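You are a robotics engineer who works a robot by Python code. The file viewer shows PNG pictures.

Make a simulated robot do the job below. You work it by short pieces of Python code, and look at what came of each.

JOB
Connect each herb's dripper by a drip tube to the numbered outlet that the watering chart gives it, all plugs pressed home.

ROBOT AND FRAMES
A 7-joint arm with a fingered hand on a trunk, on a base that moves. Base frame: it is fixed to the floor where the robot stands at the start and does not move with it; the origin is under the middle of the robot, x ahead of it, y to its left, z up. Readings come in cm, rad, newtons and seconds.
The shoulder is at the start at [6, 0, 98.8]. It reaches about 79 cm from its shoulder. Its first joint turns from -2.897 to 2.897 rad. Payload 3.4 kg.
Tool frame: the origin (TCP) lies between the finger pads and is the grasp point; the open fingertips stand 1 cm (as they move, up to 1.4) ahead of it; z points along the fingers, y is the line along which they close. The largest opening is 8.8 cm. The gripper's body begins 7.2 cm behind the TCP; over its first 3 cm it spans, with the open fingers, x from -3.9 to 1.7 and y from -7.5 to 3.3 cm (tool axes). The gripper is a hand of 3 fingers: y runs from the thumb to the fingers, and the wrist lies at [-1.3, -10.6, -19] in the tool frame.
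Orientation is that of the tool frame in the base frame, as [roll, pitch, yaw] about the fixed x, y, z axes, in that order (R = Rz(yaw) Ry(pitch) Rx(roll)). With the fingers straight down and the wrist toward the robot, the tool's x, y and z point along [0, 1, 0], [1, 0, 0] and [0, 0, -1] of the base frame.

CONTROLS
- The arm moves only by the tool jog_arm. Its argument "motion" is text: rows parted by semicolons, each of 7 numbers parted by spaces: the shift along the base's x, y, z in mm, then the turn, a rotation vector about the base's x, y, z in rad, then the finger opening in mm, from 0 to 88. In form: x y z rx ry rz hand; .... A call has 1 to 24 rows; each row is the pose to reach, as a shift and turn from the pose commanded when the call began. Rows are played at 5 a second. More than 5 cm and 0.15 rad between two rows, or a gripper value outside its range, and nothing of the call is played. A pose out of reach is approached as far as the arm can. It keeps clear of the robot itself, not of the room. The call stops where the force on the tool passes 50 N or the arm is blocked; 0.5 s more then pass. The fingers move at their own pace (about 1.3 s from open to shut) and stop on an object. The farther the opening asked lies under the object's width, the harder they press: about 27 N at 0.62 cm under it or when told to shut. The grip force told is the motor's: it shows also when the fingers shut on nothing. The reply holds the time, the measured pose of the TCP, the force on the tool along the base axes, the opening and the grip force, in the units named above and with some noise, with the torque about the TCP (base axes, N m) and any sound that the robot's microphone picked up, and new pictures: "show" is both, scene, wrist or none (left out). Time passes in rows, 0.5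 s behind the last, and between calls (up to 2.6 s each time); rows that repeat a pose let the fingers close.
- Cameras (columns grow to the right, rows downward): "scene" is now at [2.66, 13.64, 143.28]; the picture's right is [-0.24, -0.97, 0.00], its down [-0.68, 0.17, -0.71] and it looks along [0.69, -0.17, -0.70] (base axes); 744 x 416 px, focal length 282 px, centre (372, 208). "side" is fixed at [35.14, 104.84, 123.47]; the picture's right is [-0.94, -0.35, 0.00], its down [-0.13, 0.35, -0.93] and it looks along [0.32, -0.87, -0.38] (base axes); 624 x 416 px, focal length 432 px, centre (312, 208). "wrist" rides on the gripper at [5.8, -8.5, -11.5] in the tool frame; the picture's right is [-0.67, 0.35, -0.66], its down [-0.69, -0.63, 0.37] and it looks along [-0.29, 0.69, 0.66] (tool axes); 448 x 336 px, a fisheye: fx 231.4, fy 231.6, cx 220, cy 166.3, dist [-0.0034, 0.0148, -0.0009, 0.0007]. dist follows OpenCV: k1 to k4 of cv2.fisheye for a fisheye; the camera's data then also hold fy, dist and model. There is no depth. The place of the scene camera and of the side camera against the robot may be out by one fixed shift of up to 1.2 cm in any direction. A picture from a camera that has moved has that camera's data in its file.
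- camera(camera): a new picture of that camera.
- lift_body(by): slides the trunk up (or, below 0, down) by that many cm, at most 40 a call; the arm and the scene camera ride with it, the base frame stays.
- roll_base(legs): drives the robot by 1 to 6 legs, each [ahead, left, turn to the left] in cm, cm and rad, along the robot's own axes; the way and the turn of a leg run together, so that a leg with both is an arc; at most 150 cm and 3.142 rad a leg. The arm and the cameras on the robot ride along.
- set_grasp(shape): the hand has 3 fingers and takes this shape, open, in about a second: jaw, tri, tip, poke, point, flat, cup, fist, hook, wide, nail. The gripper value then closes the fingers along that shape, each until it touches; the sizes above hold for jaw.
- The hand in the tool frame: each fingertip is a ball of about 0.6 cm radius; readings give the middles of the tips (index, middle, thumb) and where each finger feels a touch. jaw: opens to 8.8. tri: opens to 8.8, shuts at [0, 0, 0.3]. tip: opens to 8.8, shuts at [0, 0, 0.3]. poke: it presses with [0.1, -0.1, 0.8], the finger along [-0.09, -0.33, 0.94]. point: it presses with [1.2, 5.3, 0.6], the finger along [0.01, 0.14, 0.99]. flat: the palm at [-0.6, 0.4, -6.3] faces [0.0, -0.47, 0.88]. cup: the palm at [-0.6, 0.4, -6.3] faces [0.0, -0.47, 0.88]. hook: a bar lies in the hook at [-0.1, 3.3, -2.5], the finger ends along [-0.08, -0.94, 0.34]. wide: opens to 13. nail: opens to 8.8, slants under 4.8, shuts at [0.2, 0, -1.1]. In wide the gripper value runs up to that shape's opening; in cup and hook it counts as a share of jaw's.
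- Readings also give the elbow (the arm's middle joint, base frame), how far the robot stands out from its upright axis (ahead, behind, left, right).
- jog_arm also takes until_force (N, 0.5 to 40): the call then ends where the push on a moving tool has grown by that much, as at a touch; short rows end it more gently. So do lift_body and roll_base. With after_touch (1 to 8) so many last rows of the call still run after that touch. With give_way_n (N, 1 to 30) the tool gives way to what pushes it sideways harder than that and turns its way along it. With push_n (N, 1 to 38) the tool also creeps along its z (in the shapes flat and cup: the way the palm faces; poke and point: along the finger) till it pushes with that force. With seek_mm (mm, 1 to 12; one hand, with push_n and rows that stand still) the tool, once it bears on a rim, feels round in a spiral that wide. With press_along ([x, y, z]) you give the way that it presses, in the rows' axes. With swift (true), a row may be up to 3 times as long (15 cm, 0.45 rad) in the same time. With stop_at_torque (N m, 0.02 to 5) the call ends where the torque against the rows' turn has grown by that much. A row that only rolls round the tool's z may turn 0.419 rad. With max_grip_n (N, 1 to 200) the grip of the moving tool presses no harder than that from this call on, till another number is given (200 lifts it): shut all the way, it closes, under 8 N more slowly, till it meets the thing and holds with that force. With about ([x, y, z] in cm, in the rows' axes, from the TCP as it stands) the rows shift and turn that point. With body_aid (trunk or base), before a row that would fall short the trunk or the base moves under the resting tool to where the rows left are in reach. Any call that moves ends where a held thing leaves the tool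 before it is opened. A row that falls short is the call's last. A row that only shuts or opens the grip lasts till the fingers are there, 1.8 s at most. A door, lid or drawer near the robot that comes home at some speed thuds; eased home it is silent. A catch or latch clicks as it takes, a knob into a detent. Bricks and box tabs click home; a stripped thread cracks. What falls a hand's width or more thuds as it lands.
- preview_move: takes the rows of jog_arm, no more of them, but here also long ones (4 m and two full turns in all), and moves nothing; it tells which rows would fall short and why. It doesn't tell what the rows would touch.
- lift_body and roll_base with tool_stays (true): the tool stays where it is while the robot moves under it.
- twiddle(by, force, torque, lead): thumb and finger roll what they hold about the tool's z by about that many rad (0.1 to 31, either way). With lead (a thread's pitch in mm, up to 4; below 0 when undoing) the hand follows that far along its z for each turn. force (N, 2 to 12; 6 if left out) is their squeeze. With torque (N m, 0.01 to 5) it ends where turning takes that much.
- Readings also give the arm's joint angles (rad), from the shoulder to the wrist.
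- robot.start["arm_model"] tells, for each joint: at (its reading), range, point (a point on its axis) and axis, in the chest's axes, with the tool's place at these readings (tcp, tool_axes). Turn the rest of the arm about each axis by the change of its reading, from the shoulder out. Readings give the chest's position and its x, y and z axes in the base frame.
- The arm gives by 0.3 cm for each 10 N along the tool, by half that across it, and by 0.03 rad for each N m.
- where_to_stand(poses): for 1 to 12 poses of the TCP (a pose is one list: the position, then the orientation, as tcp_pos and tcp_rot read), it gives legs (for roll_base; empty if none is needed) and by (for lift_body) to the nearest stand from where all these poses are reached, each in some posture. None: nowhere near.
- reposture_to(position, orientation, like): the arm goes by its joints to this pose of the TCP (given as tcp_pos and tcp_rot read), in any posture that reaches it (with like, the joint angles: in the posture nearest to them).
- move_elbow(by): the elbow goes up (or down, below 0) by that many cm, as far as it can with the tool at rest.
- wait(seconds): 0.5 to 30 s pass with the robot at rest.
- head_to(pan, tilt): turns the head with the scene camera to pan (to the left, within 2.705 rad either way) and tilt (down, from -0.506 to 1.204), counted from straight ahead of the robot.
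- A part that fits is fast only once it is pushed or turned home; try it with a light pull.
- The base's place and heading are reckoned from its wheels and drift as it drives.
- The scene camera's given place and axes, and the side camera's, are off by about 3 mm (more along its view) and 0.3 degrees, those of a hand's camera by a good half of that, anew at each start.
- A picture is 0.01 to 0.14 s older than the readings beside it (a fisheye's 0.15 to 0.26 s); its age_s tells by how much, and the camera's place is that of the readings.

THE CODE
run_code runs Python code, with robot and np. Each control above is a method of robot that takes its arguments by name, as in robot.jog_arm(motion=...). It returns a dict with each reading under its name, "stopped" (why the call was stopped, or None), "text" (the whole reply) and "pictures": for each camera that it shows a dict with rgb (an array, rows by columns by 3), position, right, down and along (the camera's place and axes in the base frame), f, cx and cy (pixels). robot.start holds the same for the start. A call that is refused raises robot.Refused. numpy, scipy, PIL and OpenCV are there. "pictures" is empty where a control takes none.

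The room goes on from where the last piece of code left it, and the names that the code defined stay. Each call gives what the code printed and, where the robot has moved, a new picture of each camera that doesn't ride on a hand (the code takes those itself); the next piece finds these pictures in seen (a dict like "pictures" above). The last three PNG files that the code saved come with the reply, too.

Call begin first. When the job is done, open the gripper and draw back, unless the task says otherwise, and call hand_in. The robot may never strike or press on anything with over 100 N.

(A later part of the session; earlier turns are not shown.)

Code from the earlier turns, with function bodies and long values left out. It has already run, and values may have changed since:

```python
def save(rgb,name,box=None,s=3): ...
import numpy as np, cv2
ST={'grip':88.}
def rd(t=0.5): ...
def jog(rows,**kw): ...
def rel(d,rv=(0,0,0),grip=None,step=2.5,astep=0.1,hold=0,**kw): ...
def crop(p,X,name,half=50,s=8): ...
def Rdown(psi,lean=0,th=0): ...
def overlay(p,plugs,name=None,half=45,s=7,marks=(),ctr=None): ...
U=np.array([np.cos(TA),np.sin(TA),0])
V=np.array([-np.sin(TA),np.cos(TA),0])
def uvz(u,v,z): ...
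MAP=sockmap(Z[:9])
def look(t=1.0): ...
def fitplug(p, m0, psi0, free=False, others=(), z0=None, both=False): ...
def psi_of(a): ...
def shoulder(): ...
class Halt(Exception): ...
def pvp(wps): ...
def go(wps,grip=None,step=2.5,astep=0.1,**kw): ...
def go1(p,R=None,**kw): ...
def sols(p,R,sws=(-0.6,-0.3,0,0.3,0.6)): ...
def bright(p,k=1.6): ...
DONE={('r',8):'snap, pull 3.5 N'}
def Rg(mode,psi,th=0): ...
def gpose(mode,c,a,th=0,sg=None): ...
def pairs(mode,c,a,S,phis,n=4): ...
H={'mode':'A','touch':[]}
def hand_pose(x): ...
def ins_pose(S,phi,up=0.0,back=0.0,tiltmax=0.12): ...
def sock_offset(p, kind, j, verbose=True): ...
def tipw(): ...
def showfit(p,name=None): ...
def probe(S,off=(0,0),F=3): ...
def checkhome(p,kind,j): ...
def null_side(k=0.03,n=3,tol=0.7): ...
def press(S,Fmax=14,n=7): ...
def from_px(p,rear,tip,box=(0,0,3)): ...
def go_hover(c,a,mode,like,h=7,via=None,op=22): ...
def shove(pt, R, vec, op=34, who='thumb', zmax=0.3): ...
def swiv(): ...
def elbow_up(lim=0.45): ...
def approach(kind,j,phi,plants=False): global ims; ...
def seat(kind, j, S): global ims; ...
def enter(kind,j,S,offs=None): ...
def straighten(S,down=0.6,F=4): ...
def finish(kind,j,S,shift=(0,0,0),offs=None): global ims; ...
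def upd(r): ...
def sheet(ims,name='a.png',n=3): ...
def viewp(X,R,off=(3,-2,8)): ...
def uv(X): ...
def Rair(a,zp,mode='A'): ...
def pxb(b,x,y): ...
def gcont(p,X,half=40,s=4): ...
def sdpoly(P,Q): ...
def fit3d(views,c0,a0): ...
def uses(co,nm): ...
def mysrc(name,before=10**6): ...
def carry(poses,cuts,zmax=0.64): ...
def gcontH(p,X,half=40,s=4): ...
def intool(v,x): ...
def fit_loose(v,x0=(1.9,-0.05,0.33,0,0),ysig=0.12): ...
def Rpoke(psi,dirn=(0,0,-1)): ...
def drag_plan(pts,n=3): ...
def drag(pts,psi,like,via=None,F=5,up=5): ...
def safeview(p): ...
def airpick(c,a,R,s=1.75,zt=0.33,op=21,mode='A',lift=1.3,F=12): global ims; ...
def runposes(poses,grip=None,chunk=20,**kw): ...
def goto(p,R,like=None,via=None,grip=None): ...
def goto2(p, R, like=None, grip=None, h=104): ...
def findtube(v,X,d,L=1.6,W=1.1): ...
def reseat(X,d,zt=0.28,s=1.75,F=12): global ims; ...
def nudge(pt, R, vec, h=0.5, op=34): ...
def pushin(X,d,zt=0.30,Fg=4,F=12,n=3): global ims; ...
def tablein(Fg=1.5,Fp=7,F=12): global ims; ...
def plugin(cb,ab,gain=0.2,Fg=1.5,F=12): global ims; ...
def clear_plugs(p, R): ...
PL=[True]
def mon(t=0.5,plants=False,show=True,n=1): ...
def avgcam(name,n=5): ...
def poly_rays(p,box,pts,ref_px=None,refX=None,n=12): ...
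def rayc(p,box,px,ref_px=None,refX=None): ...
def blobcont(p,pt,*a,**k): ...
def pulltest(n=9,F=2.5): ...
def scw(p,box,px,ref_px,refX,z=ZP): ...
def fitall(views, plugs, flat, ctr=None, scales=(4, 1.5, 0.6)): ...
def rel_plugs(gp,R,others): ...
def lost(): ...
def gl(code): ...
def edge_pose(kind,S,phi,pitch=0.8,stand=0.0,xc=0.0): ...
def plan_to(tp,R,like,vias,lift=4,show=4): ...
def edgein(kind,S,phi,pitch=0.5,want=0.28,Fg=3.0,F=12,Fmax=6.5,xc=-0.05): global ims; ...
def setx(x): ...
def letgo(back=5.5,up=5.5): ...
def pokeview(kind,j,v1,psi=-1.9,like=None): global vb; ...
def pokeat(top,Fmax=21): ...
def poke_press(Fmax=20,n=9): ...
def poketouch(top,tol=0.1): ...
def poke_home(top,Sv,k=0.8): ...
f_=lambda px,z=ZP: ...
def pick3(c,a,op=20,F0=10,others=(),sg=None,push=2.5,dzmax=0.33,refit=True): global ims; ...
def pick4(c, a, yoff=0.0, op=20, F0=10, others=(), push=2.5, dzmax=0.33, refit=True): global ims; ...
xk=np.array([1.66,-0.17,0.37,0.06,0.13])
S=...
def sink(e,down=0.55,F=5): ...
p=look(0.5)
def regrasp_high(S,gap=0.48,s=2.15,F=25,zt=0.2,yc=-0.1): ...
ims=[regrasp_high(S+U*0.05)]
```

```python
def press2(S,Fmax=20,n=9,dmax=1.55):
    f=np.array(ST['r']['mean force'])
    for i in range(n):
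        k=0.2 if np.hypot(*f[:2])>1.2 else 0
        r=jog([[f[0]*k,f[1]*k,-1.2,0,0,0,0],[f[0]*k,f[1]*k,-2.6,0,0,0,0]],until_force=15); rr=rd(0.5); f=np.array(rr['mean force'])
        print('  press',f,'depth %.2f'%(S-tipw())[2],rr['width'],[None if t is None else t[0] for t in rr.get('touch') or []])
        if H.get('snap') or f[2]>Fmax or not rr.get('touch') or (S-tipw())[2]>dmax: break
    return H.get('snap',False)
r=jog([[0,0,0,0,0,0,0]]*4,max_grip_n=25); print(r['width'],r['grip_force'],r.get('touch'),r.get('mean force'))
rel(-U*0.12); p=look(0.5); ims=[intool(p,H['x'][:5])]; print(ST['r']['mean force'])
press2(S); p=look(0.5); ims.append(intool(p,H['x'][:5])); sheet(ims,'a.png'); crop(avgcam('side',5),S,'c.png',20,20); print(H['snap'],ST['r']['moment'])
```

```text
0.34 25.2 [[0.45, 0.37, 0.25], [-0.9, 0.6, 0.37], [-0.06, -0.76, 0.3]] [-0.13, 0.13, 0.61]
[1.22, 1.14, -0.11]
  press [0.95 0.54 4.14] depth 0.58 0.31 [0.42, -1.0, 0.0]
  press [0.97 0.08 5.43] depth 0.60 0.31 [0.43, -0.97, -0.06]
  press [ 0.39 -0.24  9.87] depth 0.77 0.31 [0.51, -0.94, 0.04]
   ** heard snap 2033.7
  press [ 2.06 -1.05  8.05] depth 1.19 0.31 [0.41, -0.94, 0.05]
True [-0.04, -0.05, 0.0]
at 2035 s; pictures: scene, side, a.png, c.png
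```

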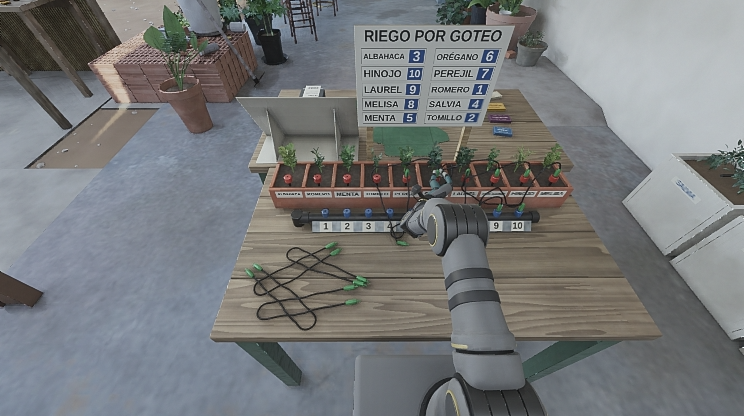

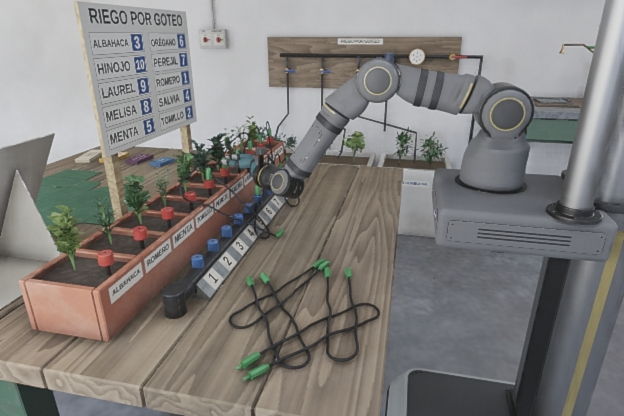

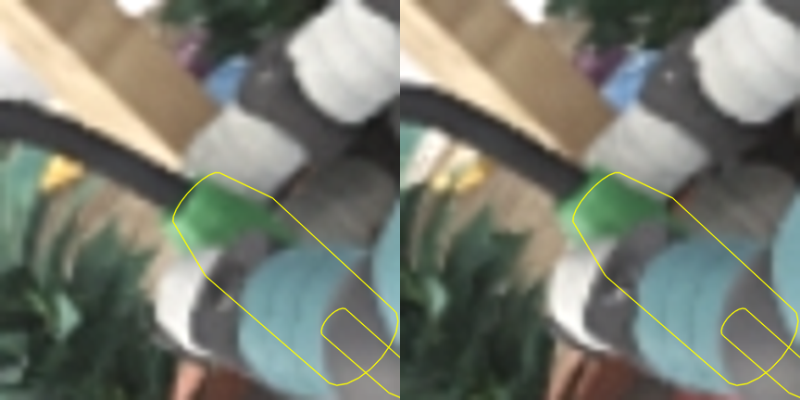

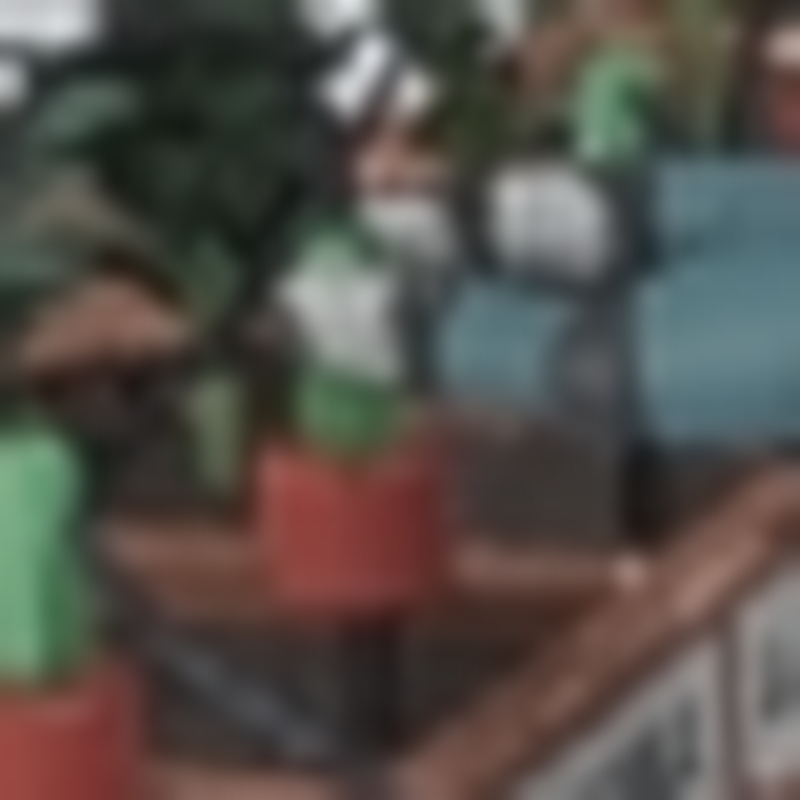

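```python
try:
    p=letgo(back=5.5,up=6); im=checkhome(p,'r',5); DONE[('r',5)]='snap, gap %s'%H['gap']; sheet([im],'a.png')
    rel(-U*9+V*3+[0,0,3],step=2)
    R=Rdown(-2.3); v1=goto(uvz(70,3,92),R,like=[1.7,-0.9,-0.6],via=uvz(76,1,101),grip=22); v1=look(0.8)
    b1=crop(v1,uvz(79,8,79),'b.png',110,4.2)
except Halt as e: print('HALT',e)
crop(avgcam('side',3),uvz(84,6,84),'c.png',65,6.5)
```

```text
gap of r 5 = -0.15
goto q [-0.25  0.31 -0.    2.16  2.06 -0.65 -1.17] 0 0.41
travel rows 26 clear 13.0 end [69.07 11.74 92.  ]
at 2053 s; pictures: scene, side, a.png, b.png, c.png
```

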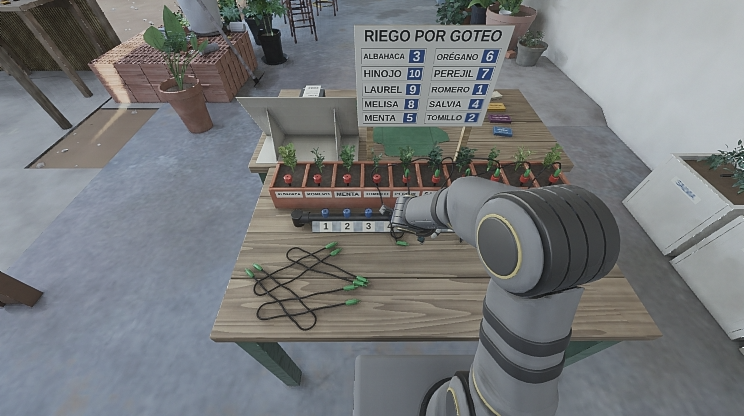

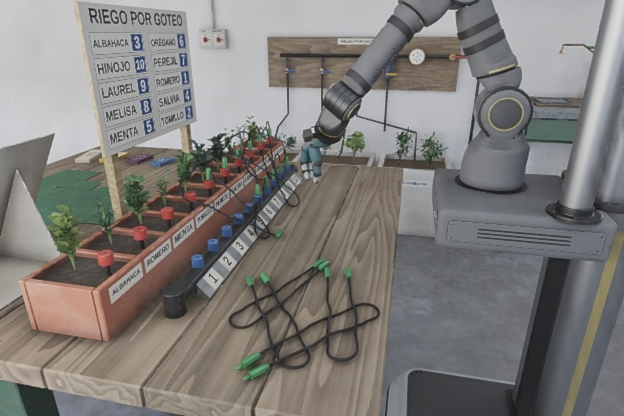

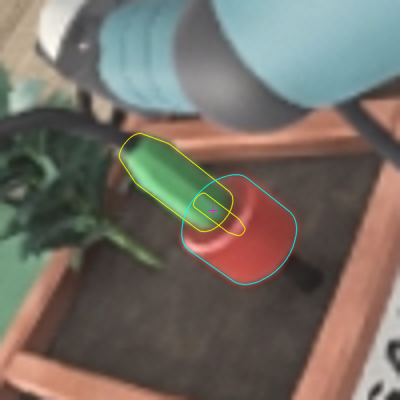

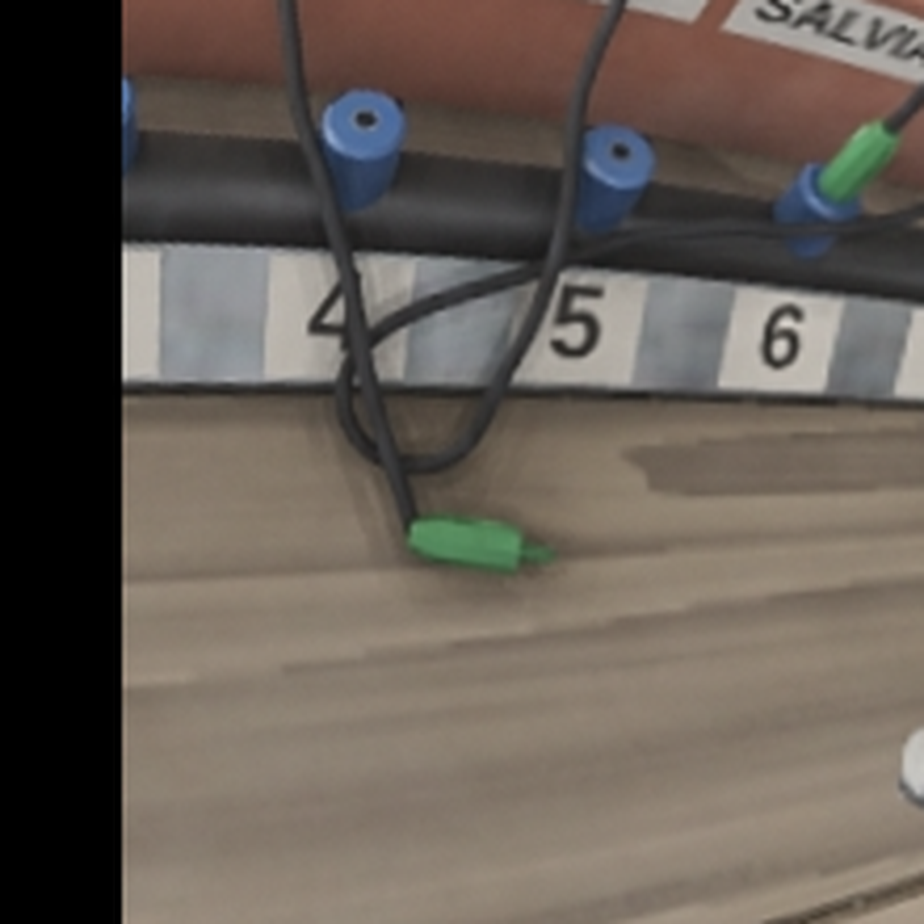

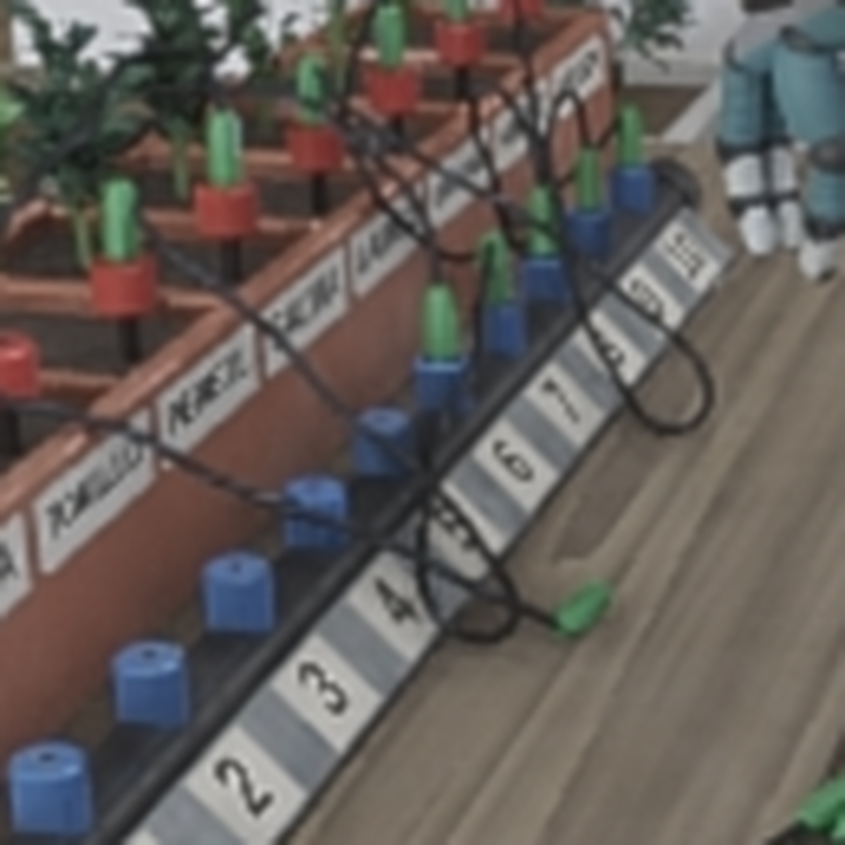

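```python
PL[0]=False
c,a=from_px(v1,(412,533),(553,554),b1); c,a,e,fr=fitplug(v1,c-a*1.5,psi_of(a)); print(uv(c),psi_of(a),e,fr)
out=pairs('A',c,a,MAP['b'][3],[0.15,0.0,0.3],n=6); print(ST['q'],shoulder())
```

```text
[76.64  6.7  78.57] -1.6479044439569333 0.1551202262334871 0.9902912621359223
A 2.08 phi 0.15 g [-0.19  0.81 -0.    1.9   0.93 -0.29 -0.59] 0 i [-0.45  1.27 -0.    1.53  0.97 -1.37  1.29]
A 2.3 phi 0.15 g [-0.59  0.88 -0.44  1.9   0.06 -0.14  0.53] -0.35 i [-0.45  1.27 -0.    1.53  0.97 -1.37  1.29]
A 2.38 phi 0.3 g [-0.19  0.81 -0.    1.9   0.93 -0.29 -0.59] 0 i [-0.38  1.24 -0.    1.63  0.75 -1.37  1.39]
A 2.39 phi 0.0 g [-0.19  0.81 -0.    1.9   0.93 -0.29 -0.59] 0 i [-0.5   1.32 -0.    1.4   1.18 -1.4   1.18]
A 2.42 phi 0.3 g [-0.59  0.88 -0.44  1.9   0.06 -0.14  0.53] -0.35 i [-0.38  1.24 -0.    1.63  0.75 -1.37  1.39]
A 2.6 phi 0.15 g [ 0.2   0.88  0.44  1.9   1.04 -0.51 -0.96] 0.35 i [-0.45  1.27 -0.    1.53  0.97 -1.37  1.29]
wd grasp 39.0 37.4 ins [46.6, 48.7, 44.8]
[ 0.03  0.31  0.29  2.16  1.98 -0.72 -1.12] [ 29.23   5.85 109.2 ]
at 2053 s; pictures: none, as the robot has not moved
```

```python
try:
    R=Rg('A',psi_of(a)); hp=c+a*1.5+[0,0,4]; print([(s[0][4:],s[1]) for s in sols(hp,R,(0,0.35))]); print(pvp([(hp+[0,0,3]-U*2,R),(hp,R),gpose('A',c,a)]))
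    go([(hp+[0,0,3]-U*2,R),(hp,R)],grip=20); v1=look(0.8); print(ST['q'],swiv())
    c,a,e,fr=fitplug(v1,c-a*1.5,psi_of(a)); print(uv(c),psi_of(a),e,fr); overlay(bright(v1,1.3),[(c,a)],'b.png',half=70,s=4)
    c,a=pick4(c,a,op=20)
except Halt as e: print('HALT',e)
sheet(ims+[showfit(ST['w'])],'a.png'); print(ST['q'])
```

```text
[(array([-2.22,  0.23,  2.48]), 0), (array([ 0.92, -0.23, -0.66]), 0), (array([-2.04,  0.47,  2.06]), 0.35), (array([ 1.1 , -0.47, -1.08]), 0.35)]
every row is in reach
[ 0.09  0.68  0.23  1.99  1.07 -0.32 -0.9 ] 0.1431841430477455
[76.79  6.59 78.57] -1.6552963357832315 0.1655712204120518 1.0
multi [([75.17, 15.99], -1.67)] 0.26
down dz 0.04 tool [-1.72 -0.14  0.34] [0.17, 0.02, 1.01] [[0.93, 1.75, 1.15], None, None] [None, None, [0.27, -2.01, 1.0]]
shut 0.32 10.1 [[0.65, 0.55, 0.42], [-0.88, 0.4, 0.38], [-0.04, -0.79, 0.32]] None
t 2068 w 0.33 g 9.8 x [ 1.61 -0.18  0.48  0.1  -0.02  0.12] tip [-2.68 -0.44  0.55] (0.11, 56, np.float64(-0.18), np.float64(0.15)) 
t 2068 w 0.33 g 10.4 x [ 1.6  -0.17  0.5   0.08 -0.04  0.22] tip [-2.66 -0.4   0.62] (0.12, 58, np.float64(-0.17), np.float64(0.11)) 
[ 0.02  0.77  0.23  1.92  1.1  -0.38 -0.87]
at 2069 s; pictures: scene, side, b.png, a.png
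```

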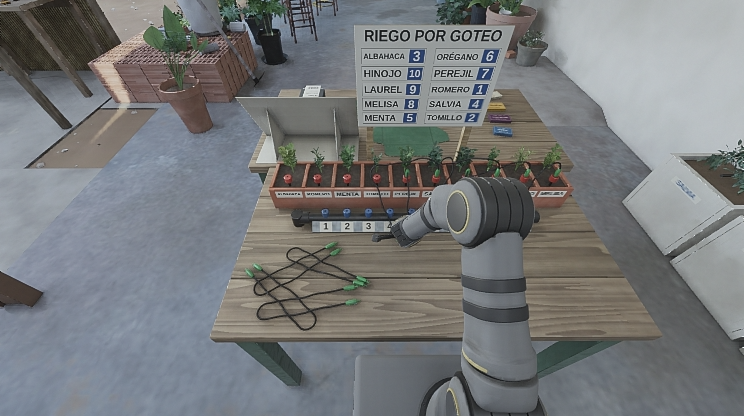

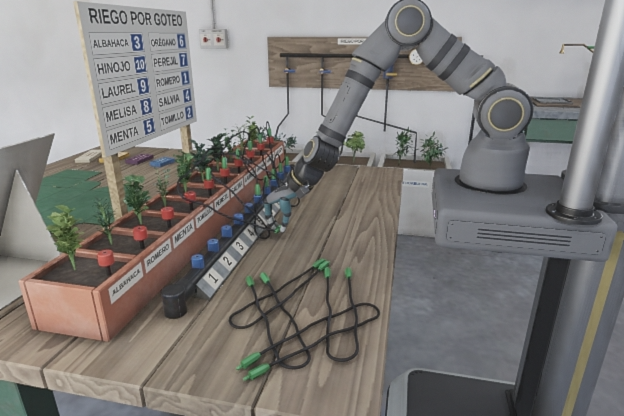

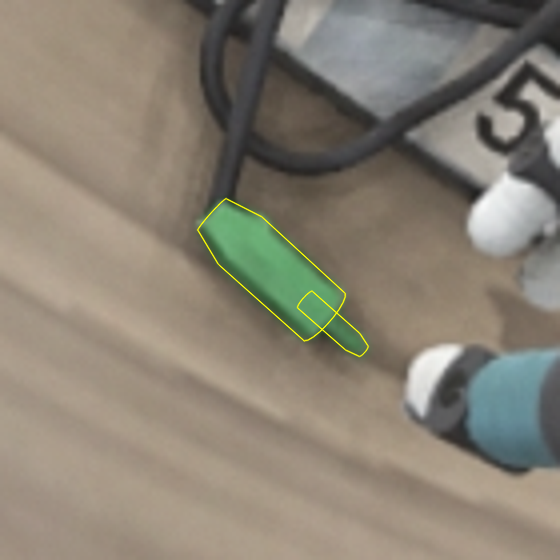

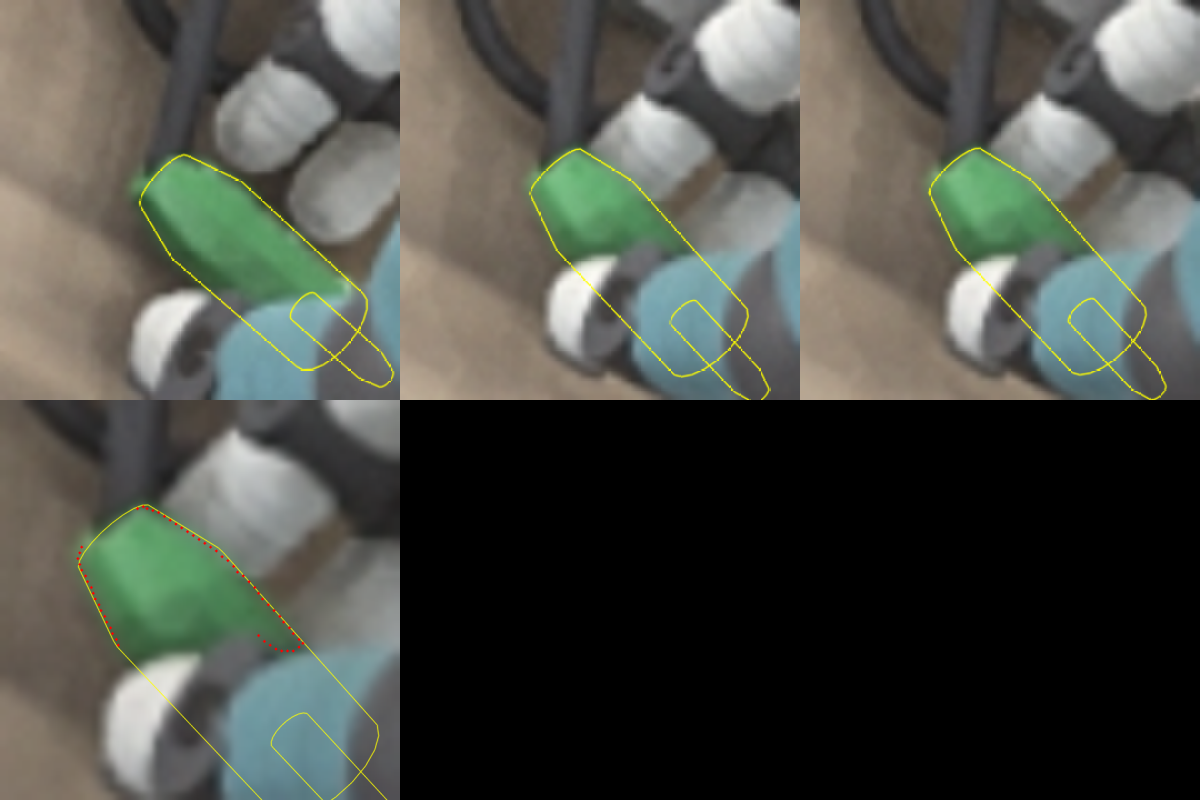

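```python
S=MAP['b'][3]+0.0; ims=[]; THMIN=0.0
tp,R=ins_pose(S,0.15,4.0,3.0)
poses=plan_to(tp,R,[0.97,-1.37,1.29],[uvz(77.5,9,89)],lift=4)
try:
    carry(poses,[5,11]); p=mon(0.6); d=sock_offset(p,'b',3)
except Halt as e: print('HALT',e)
sheet(ims,'a.png'); save(ST['w']['rgb'],'b.png',None,2.2); crop(avgcam('side',3),uvz(87,12,87),'c.png',55,7.5)
```

```text
0 [75.45 17.7  82.42] plug [-0.16 -0.98 -0.06] low 81.4 [ 0.03  0.71  0.25  1.96  1.1  -0.38 -0.87]
4 [75.57 17.97 85.59] plug [-0.35 -0.92 -0.17] low 84.6 [-0.02  0.62  0.24  2.04  1.08 -0.52 -0.58]
8 [75.67 18.3  87.3 ] plug [-0.52 -0.78 -0.35] low 86.1 [-0.14  0.61  0.19  2.1   1.06 -0.71 -0.18]
12 [75.76 18.63 89.  ] plug [-0.56 -0.6  -0.57] low 87.5 [-0.25  0.62  0.14  2.14  1.04 -0.89  0.21]
16 [77.41 19.45 89.72] plug [-0.46 -0.39 -0.8 ] low 88.3 [-0.36  0.75  0.07  2.07  1.02 -1.08  0.6 ]
20 [79.06 20.27 90.43] plug [-0.24 -0.15 -0.96] low 88.5 [-0.44  0.9   0.03  1.96  1.   -1.26  1.  ]
23 [80.29 20.88 90.97] plug [-0.01  0.05 -1.  ] low 85.2 [-0.47  1.05 -0.    1.82  0.98 -1.4   1.29]
clear -1.2
every row is in reach 24
t 2071 w 0.38 g 10.3 x [ 1.56 -0.18  0.52  0.09  0.03  0.26] tip [-2.63 -0.42  0.43] (0.19, 58, np.float64(-0.17), np.float64(0.13)) 
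t 2073 w 0.38 g 10.1 x [ 1.55 -0.18  0.54  0.09  0.01  0.26] tip [-2.62 -0.41  0.5 ] (0.16, 58, np.float64(-0.18), np.float64(0.11)) 
t 2077 w 0.37 g 9.9 x [ 1.41 -0.19  0.52  0.07 -0.03  0.07] tip [-2.48 -0.37  0.61] (0.32, 69, np.float64(-0.18), np.float64(0.08)) 
t 2077 w 0.37 g 9.5 x [ 1.4  -0.19  0.53  0.07 -0.04  0.1 ] tip [-2.47 -0.37  0.64] (0.37, 68, np.float64(-0.18), np.float64(0.08)) 
   offset [-0.04  0.1  -0.1 ] holes ['b3'] outlines ['b3'] 0.16
at 2077 s; pictures: scene, side, a.png, b.png, c.png
```

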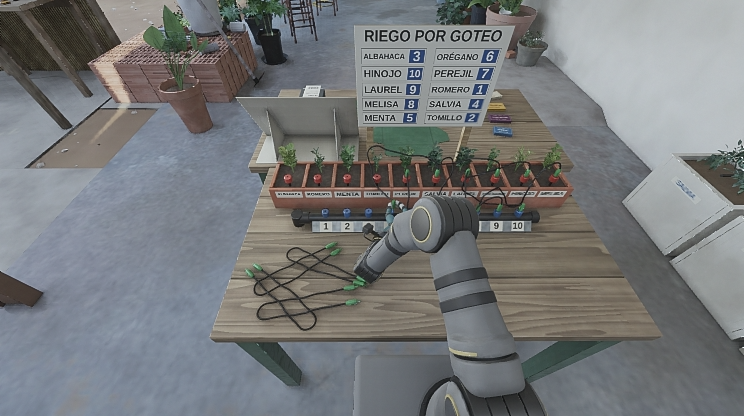

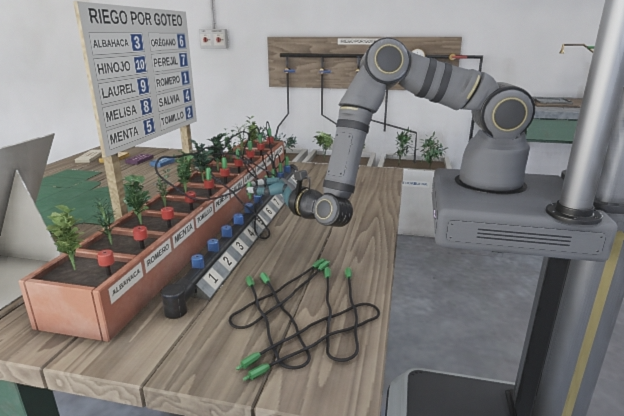

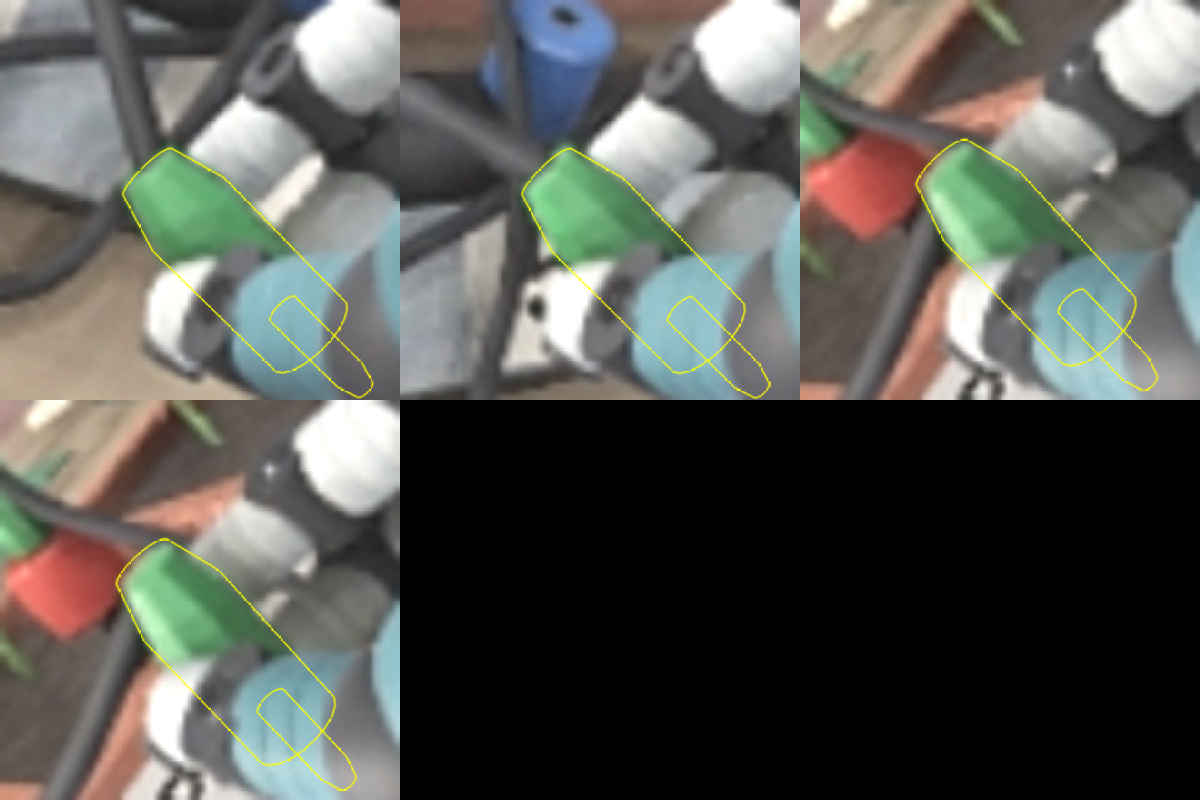

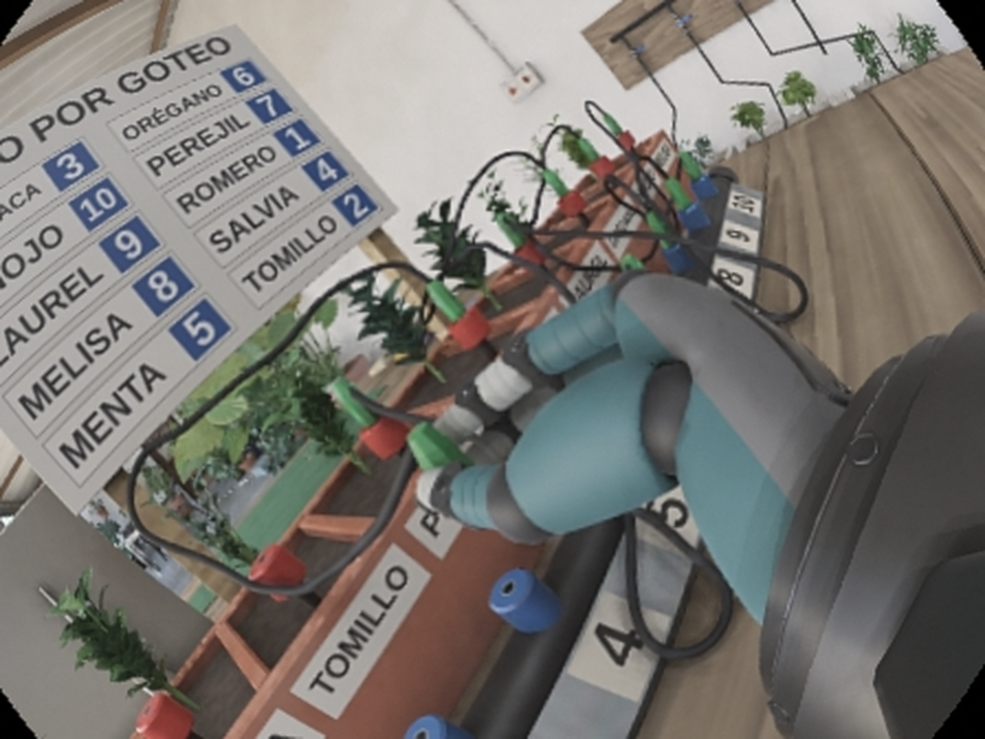

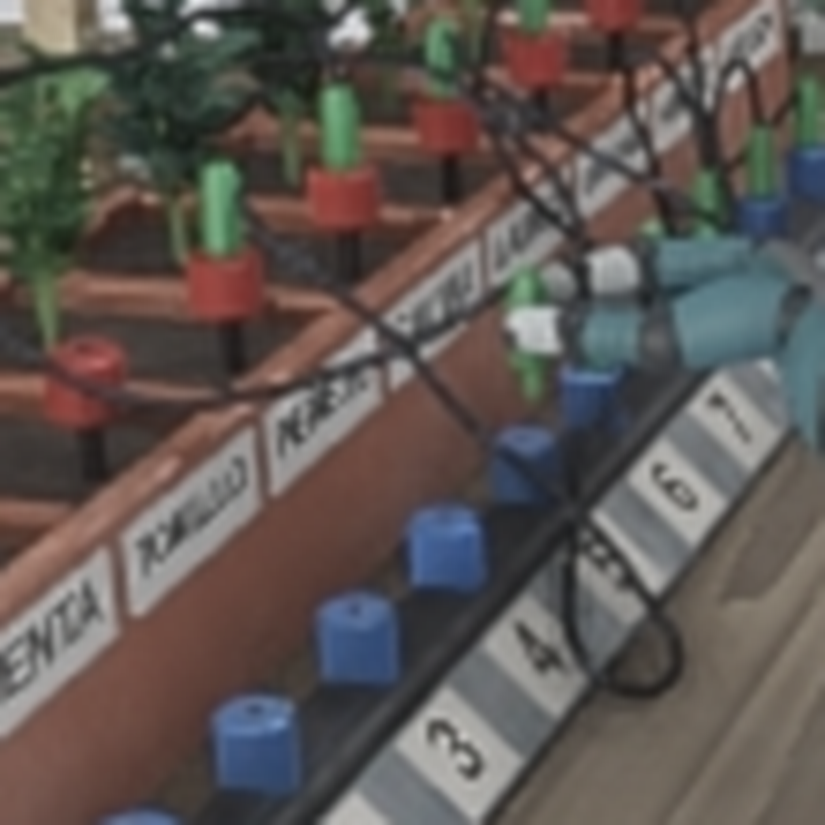

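```python
ims=[]; PL[0]=False
try:
    S=approach('b',3,0.15); xk=H['x'][:5].copy()
except Halt as e: print('HALT',e)
sheet(ims,'a.png'); crop(avgcam('side',5),S,'c.png',20,20)
```

```text
t 2078 w 0.37 g 9.9 x [ 1.39 -0.18  0.53  0.06 -0.06  0.1 ] tip [-2.47 -0.33  0.69] (0.34, 67, np.float64(-0.17), np.float64(0.06)) 
   offset [-0.04  0.1  -0.1 ] holes ['b3'] outlines ['b3'] 0.16
t 2081 w 0.36 g 9.6 x [ 1.52 -0.16  0.47  0.1  -0.05  0.2 ] tip [-2.58 -0.43  0.61] (0.24, 61, np.float64(-0.15), np.float64(0.13)) 
   offset [ 0.05  0.07 -0.11] holes [] outlines ['b3', 'b4', 'r2', 'r3'] 0.37
tip-S [-0.2   0.13  0.72] plug axis [-0.02  0.07 -1.  ] F [-0.01, -0.26, -0.12]
at 2081 s; pictures: scene, side, a.png, c.png
```

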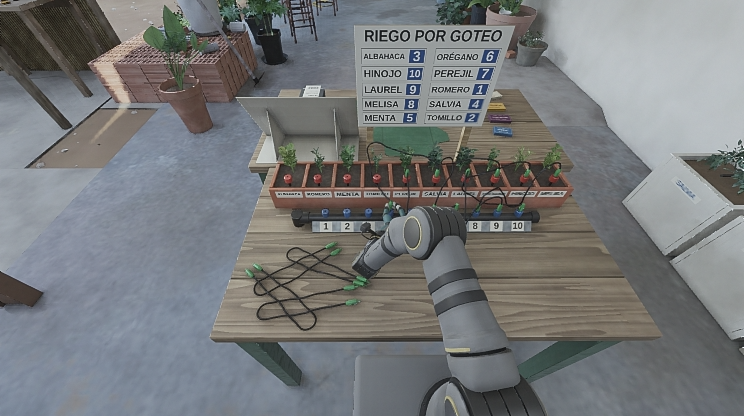

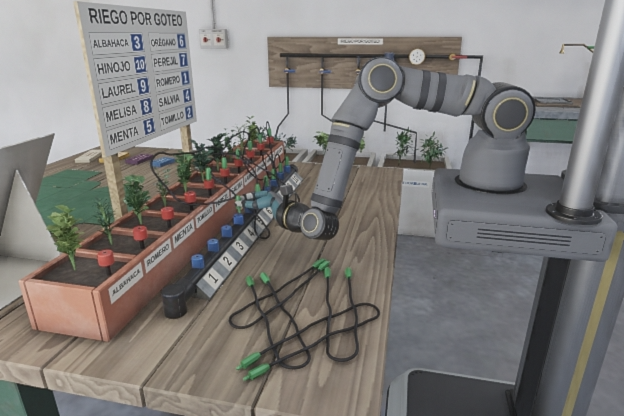

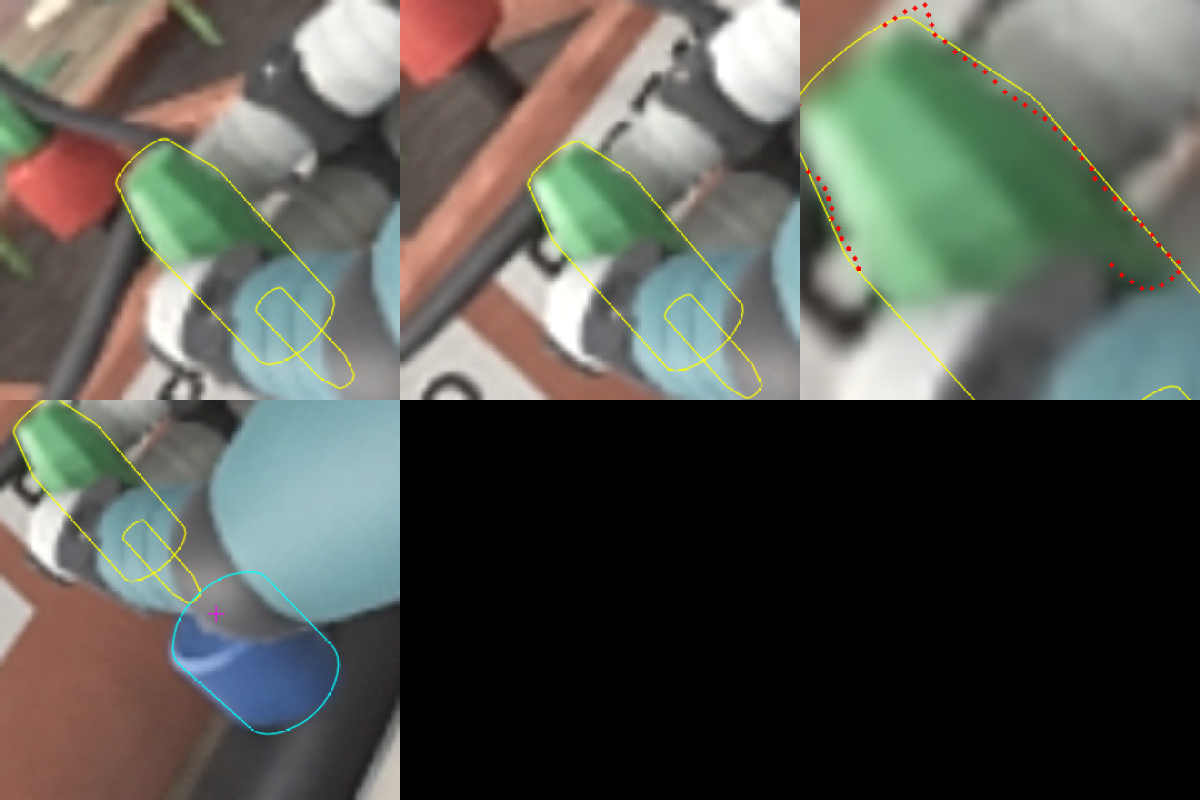

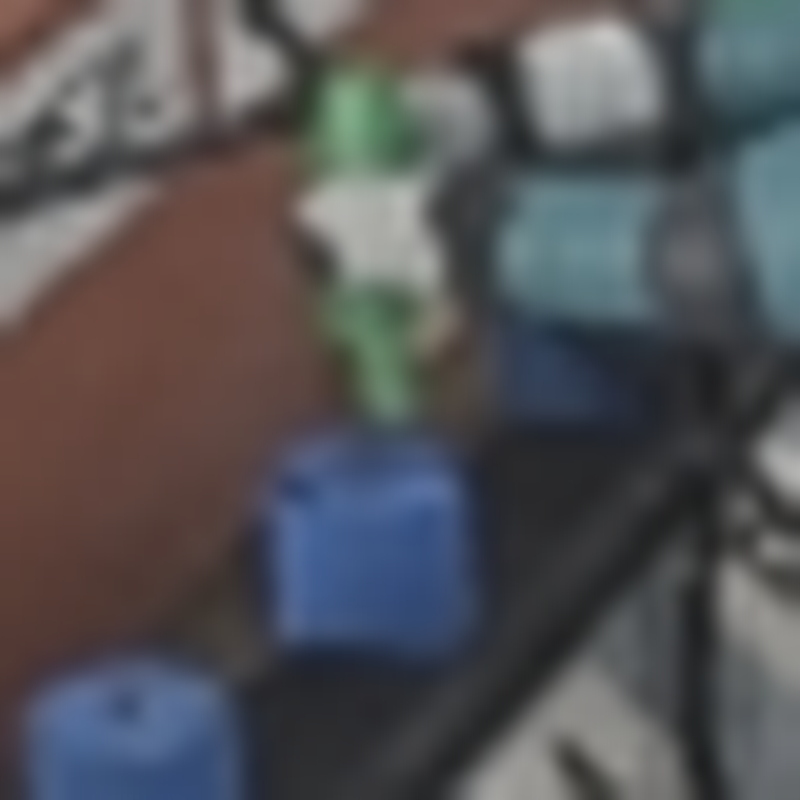

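```python
ims=[]; H['snap']=False; S1=S+U*0.13
e=S1-tipw(); rel(np.r_[e[:2],0],step=0.2); p=look(0.6); print(uv(tipw())-uv(S1))
dep,p=probe(S1,F=2.5); ims.append(intool(p,xk)); print(ST['r']['touch'],ST['r']['moment'])
sheet(ims,'a.png'); crop(avgcam('side',5),S,'c.png',20,20)
```

```text
[-0.13  0.04  0.83]
probe off [0 0] -> tip-S [ 0.28 -0.05 -0.33] F [-0.5, -0.26, -0.36] w 0.32 stopped  
[[0.59, 0.53, 0.31], [-0.74, 0.41, 0.39], [0.05, -0.76, 0.28]] [-0.03, -0.01, 0.01]
at 2086 s; pictures: scene, side, a.png, c.png
```

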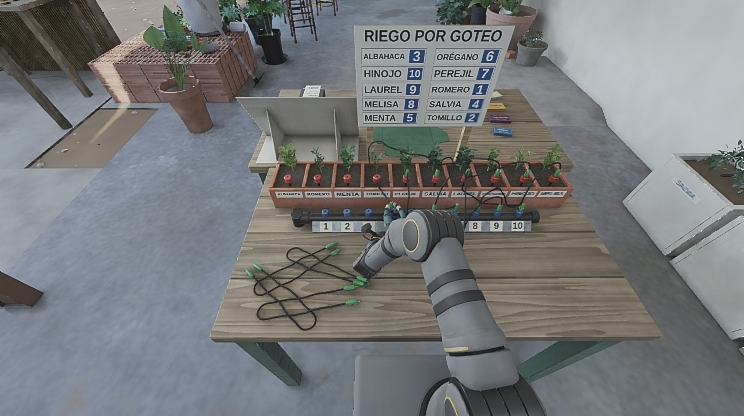

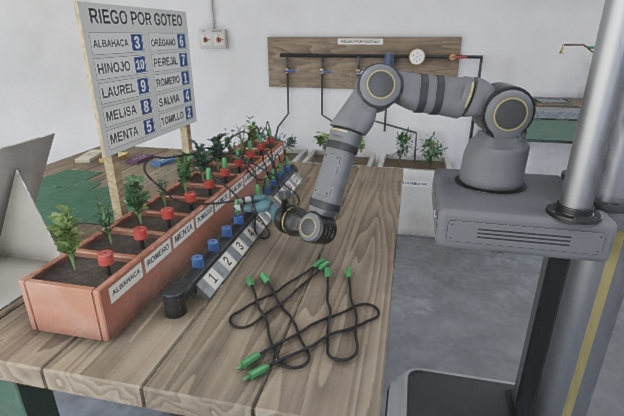

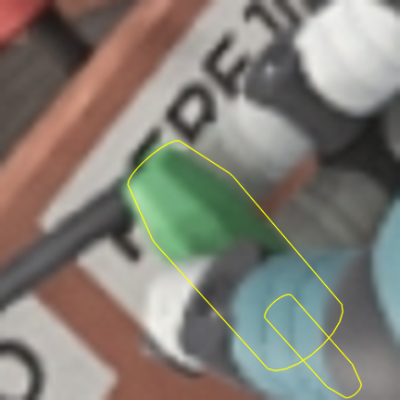

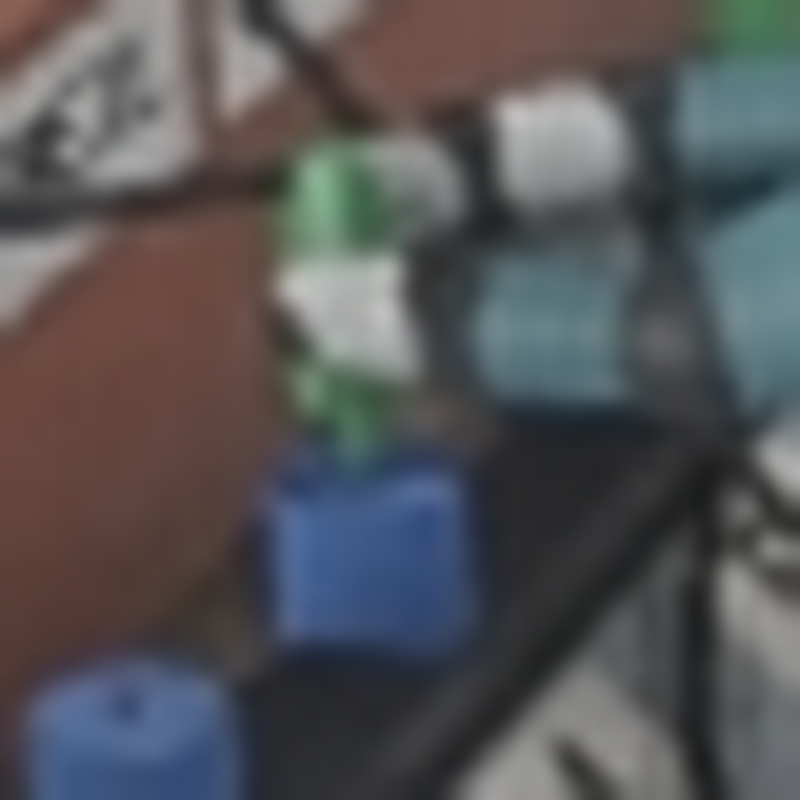

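```python
ims=[]; p=sink(-U*0.22+V*0.14,down=0.6,F=5); ims.append(intool(p,xk)); crop(avgcam('side',5),S,'b.png',20,20)
if ST['r']['mean force'][2]<5: press(S,Fmax=5,n=1)
ims.append(regrasp_high(S+U*0.08)); sheet(ims,'a.png'); crop(avgcam('side',5),S,'c.png',20,20)
```

```text
sink True [1.01, -1.59, 2.51] [-0.01, -0.02, 0.0] 0.35 depth 0.61
  press [ 0.57 -1.88  3.91] depth 0.64 0.35 [] 
at [-0.02 -0.1  -0.01] None
at 2096 s; pictures: scene, side, b.png, a.png, c.png
```

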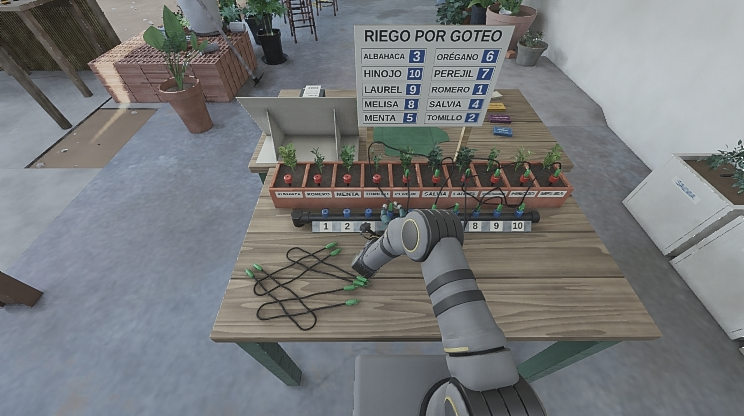

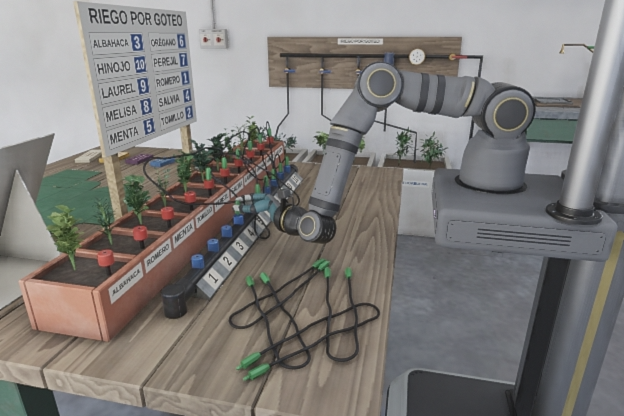

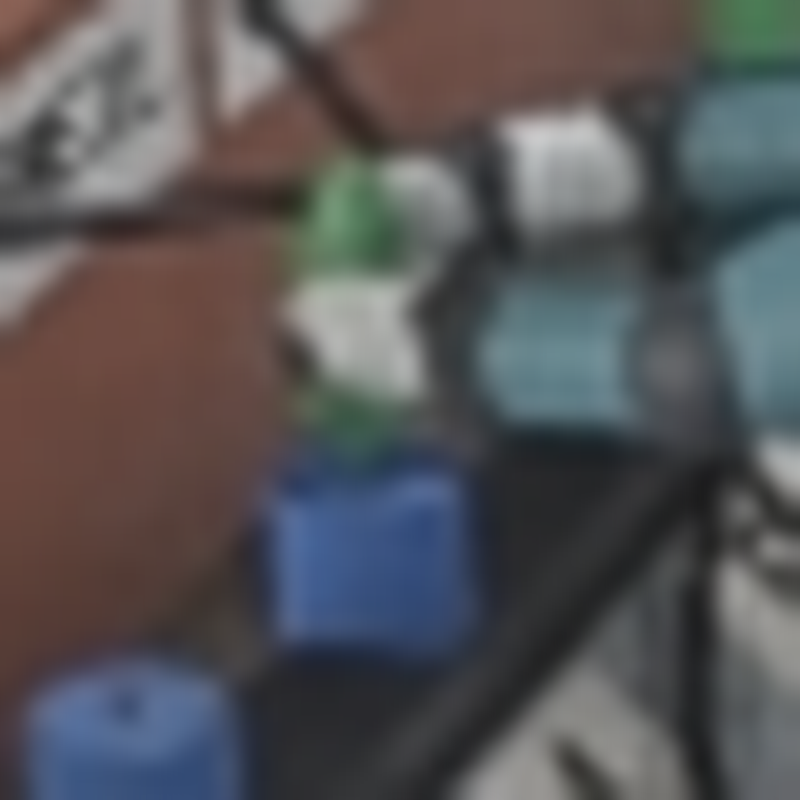

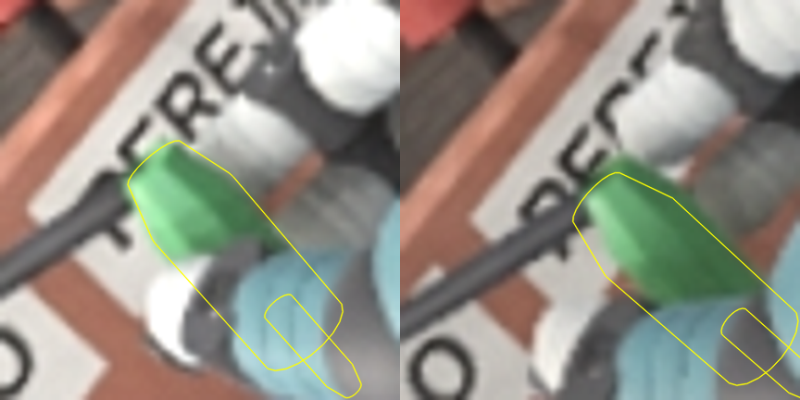

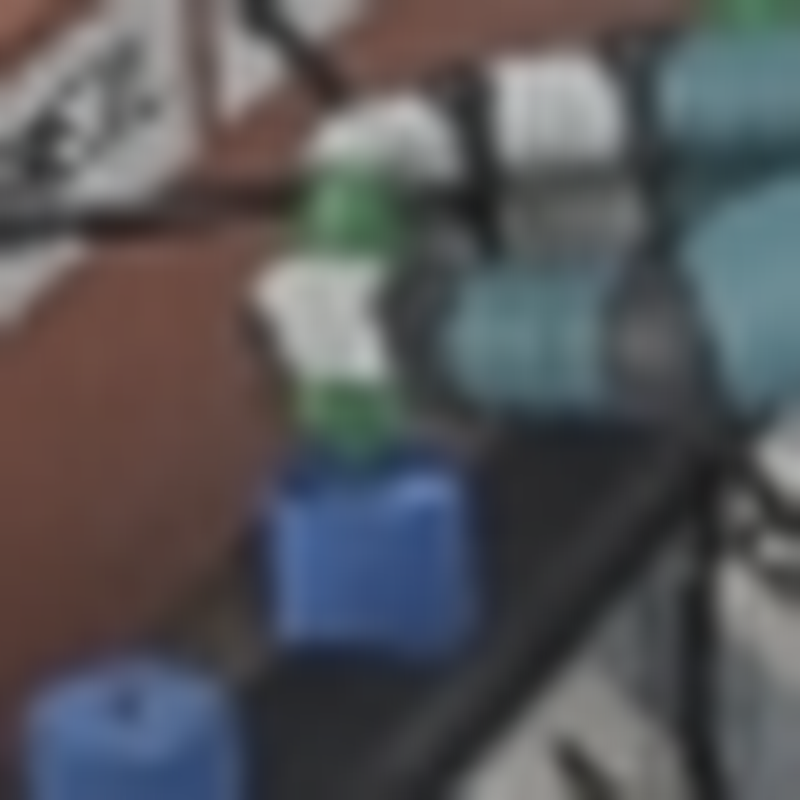

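```python
r=jog([[0,0,0,0,0,0,0]]*4,max_grip_n=25); print(r['width'],r['grip_force'],r.get('touch'),r.get('mean force'))
p=look(0.5); ims=[intool(p,H['x'][:5])]; print(ST['r']['mean force'])
press2(S); p=look(0.5); ims.append(intool(p,H['x'][:5])); sheet(ims,'a.png'); crop(avgcam('side',5),S,'c.png',20,20); print(H['snap'],ST['r']['moment'])
```

```text
0.65 24.9 [[0.3, 0.56, 0.27], [-1.04, 0.63, 0.26], [-0.06, -0.54, 0.25]] [0.21, -0.38, 1.12]
[0.31, -0.59, 1.62]
  press [ 0.84 -1.83  6.13] depth 0.57 0.47 [0.37, -1.12, 0.0]
  press [ 1.31 -1.89  9.01] depth 0.77 0.47 [0.42, -1.16, 0.04]
  press [ 0.31 -1.62 11.2 ] depth 0.81 0.46 [0.47, -1.0, 0.26]
   ** heard snap 2103.3
  press [ 0.49 -1.36  8.34] depth 1.13 0.46 [0.44, -1.0, 0.18]
True [-0.04, -0.07, 0.0]
at 2104 s; pictures: scene, side, a.png, c.png
```

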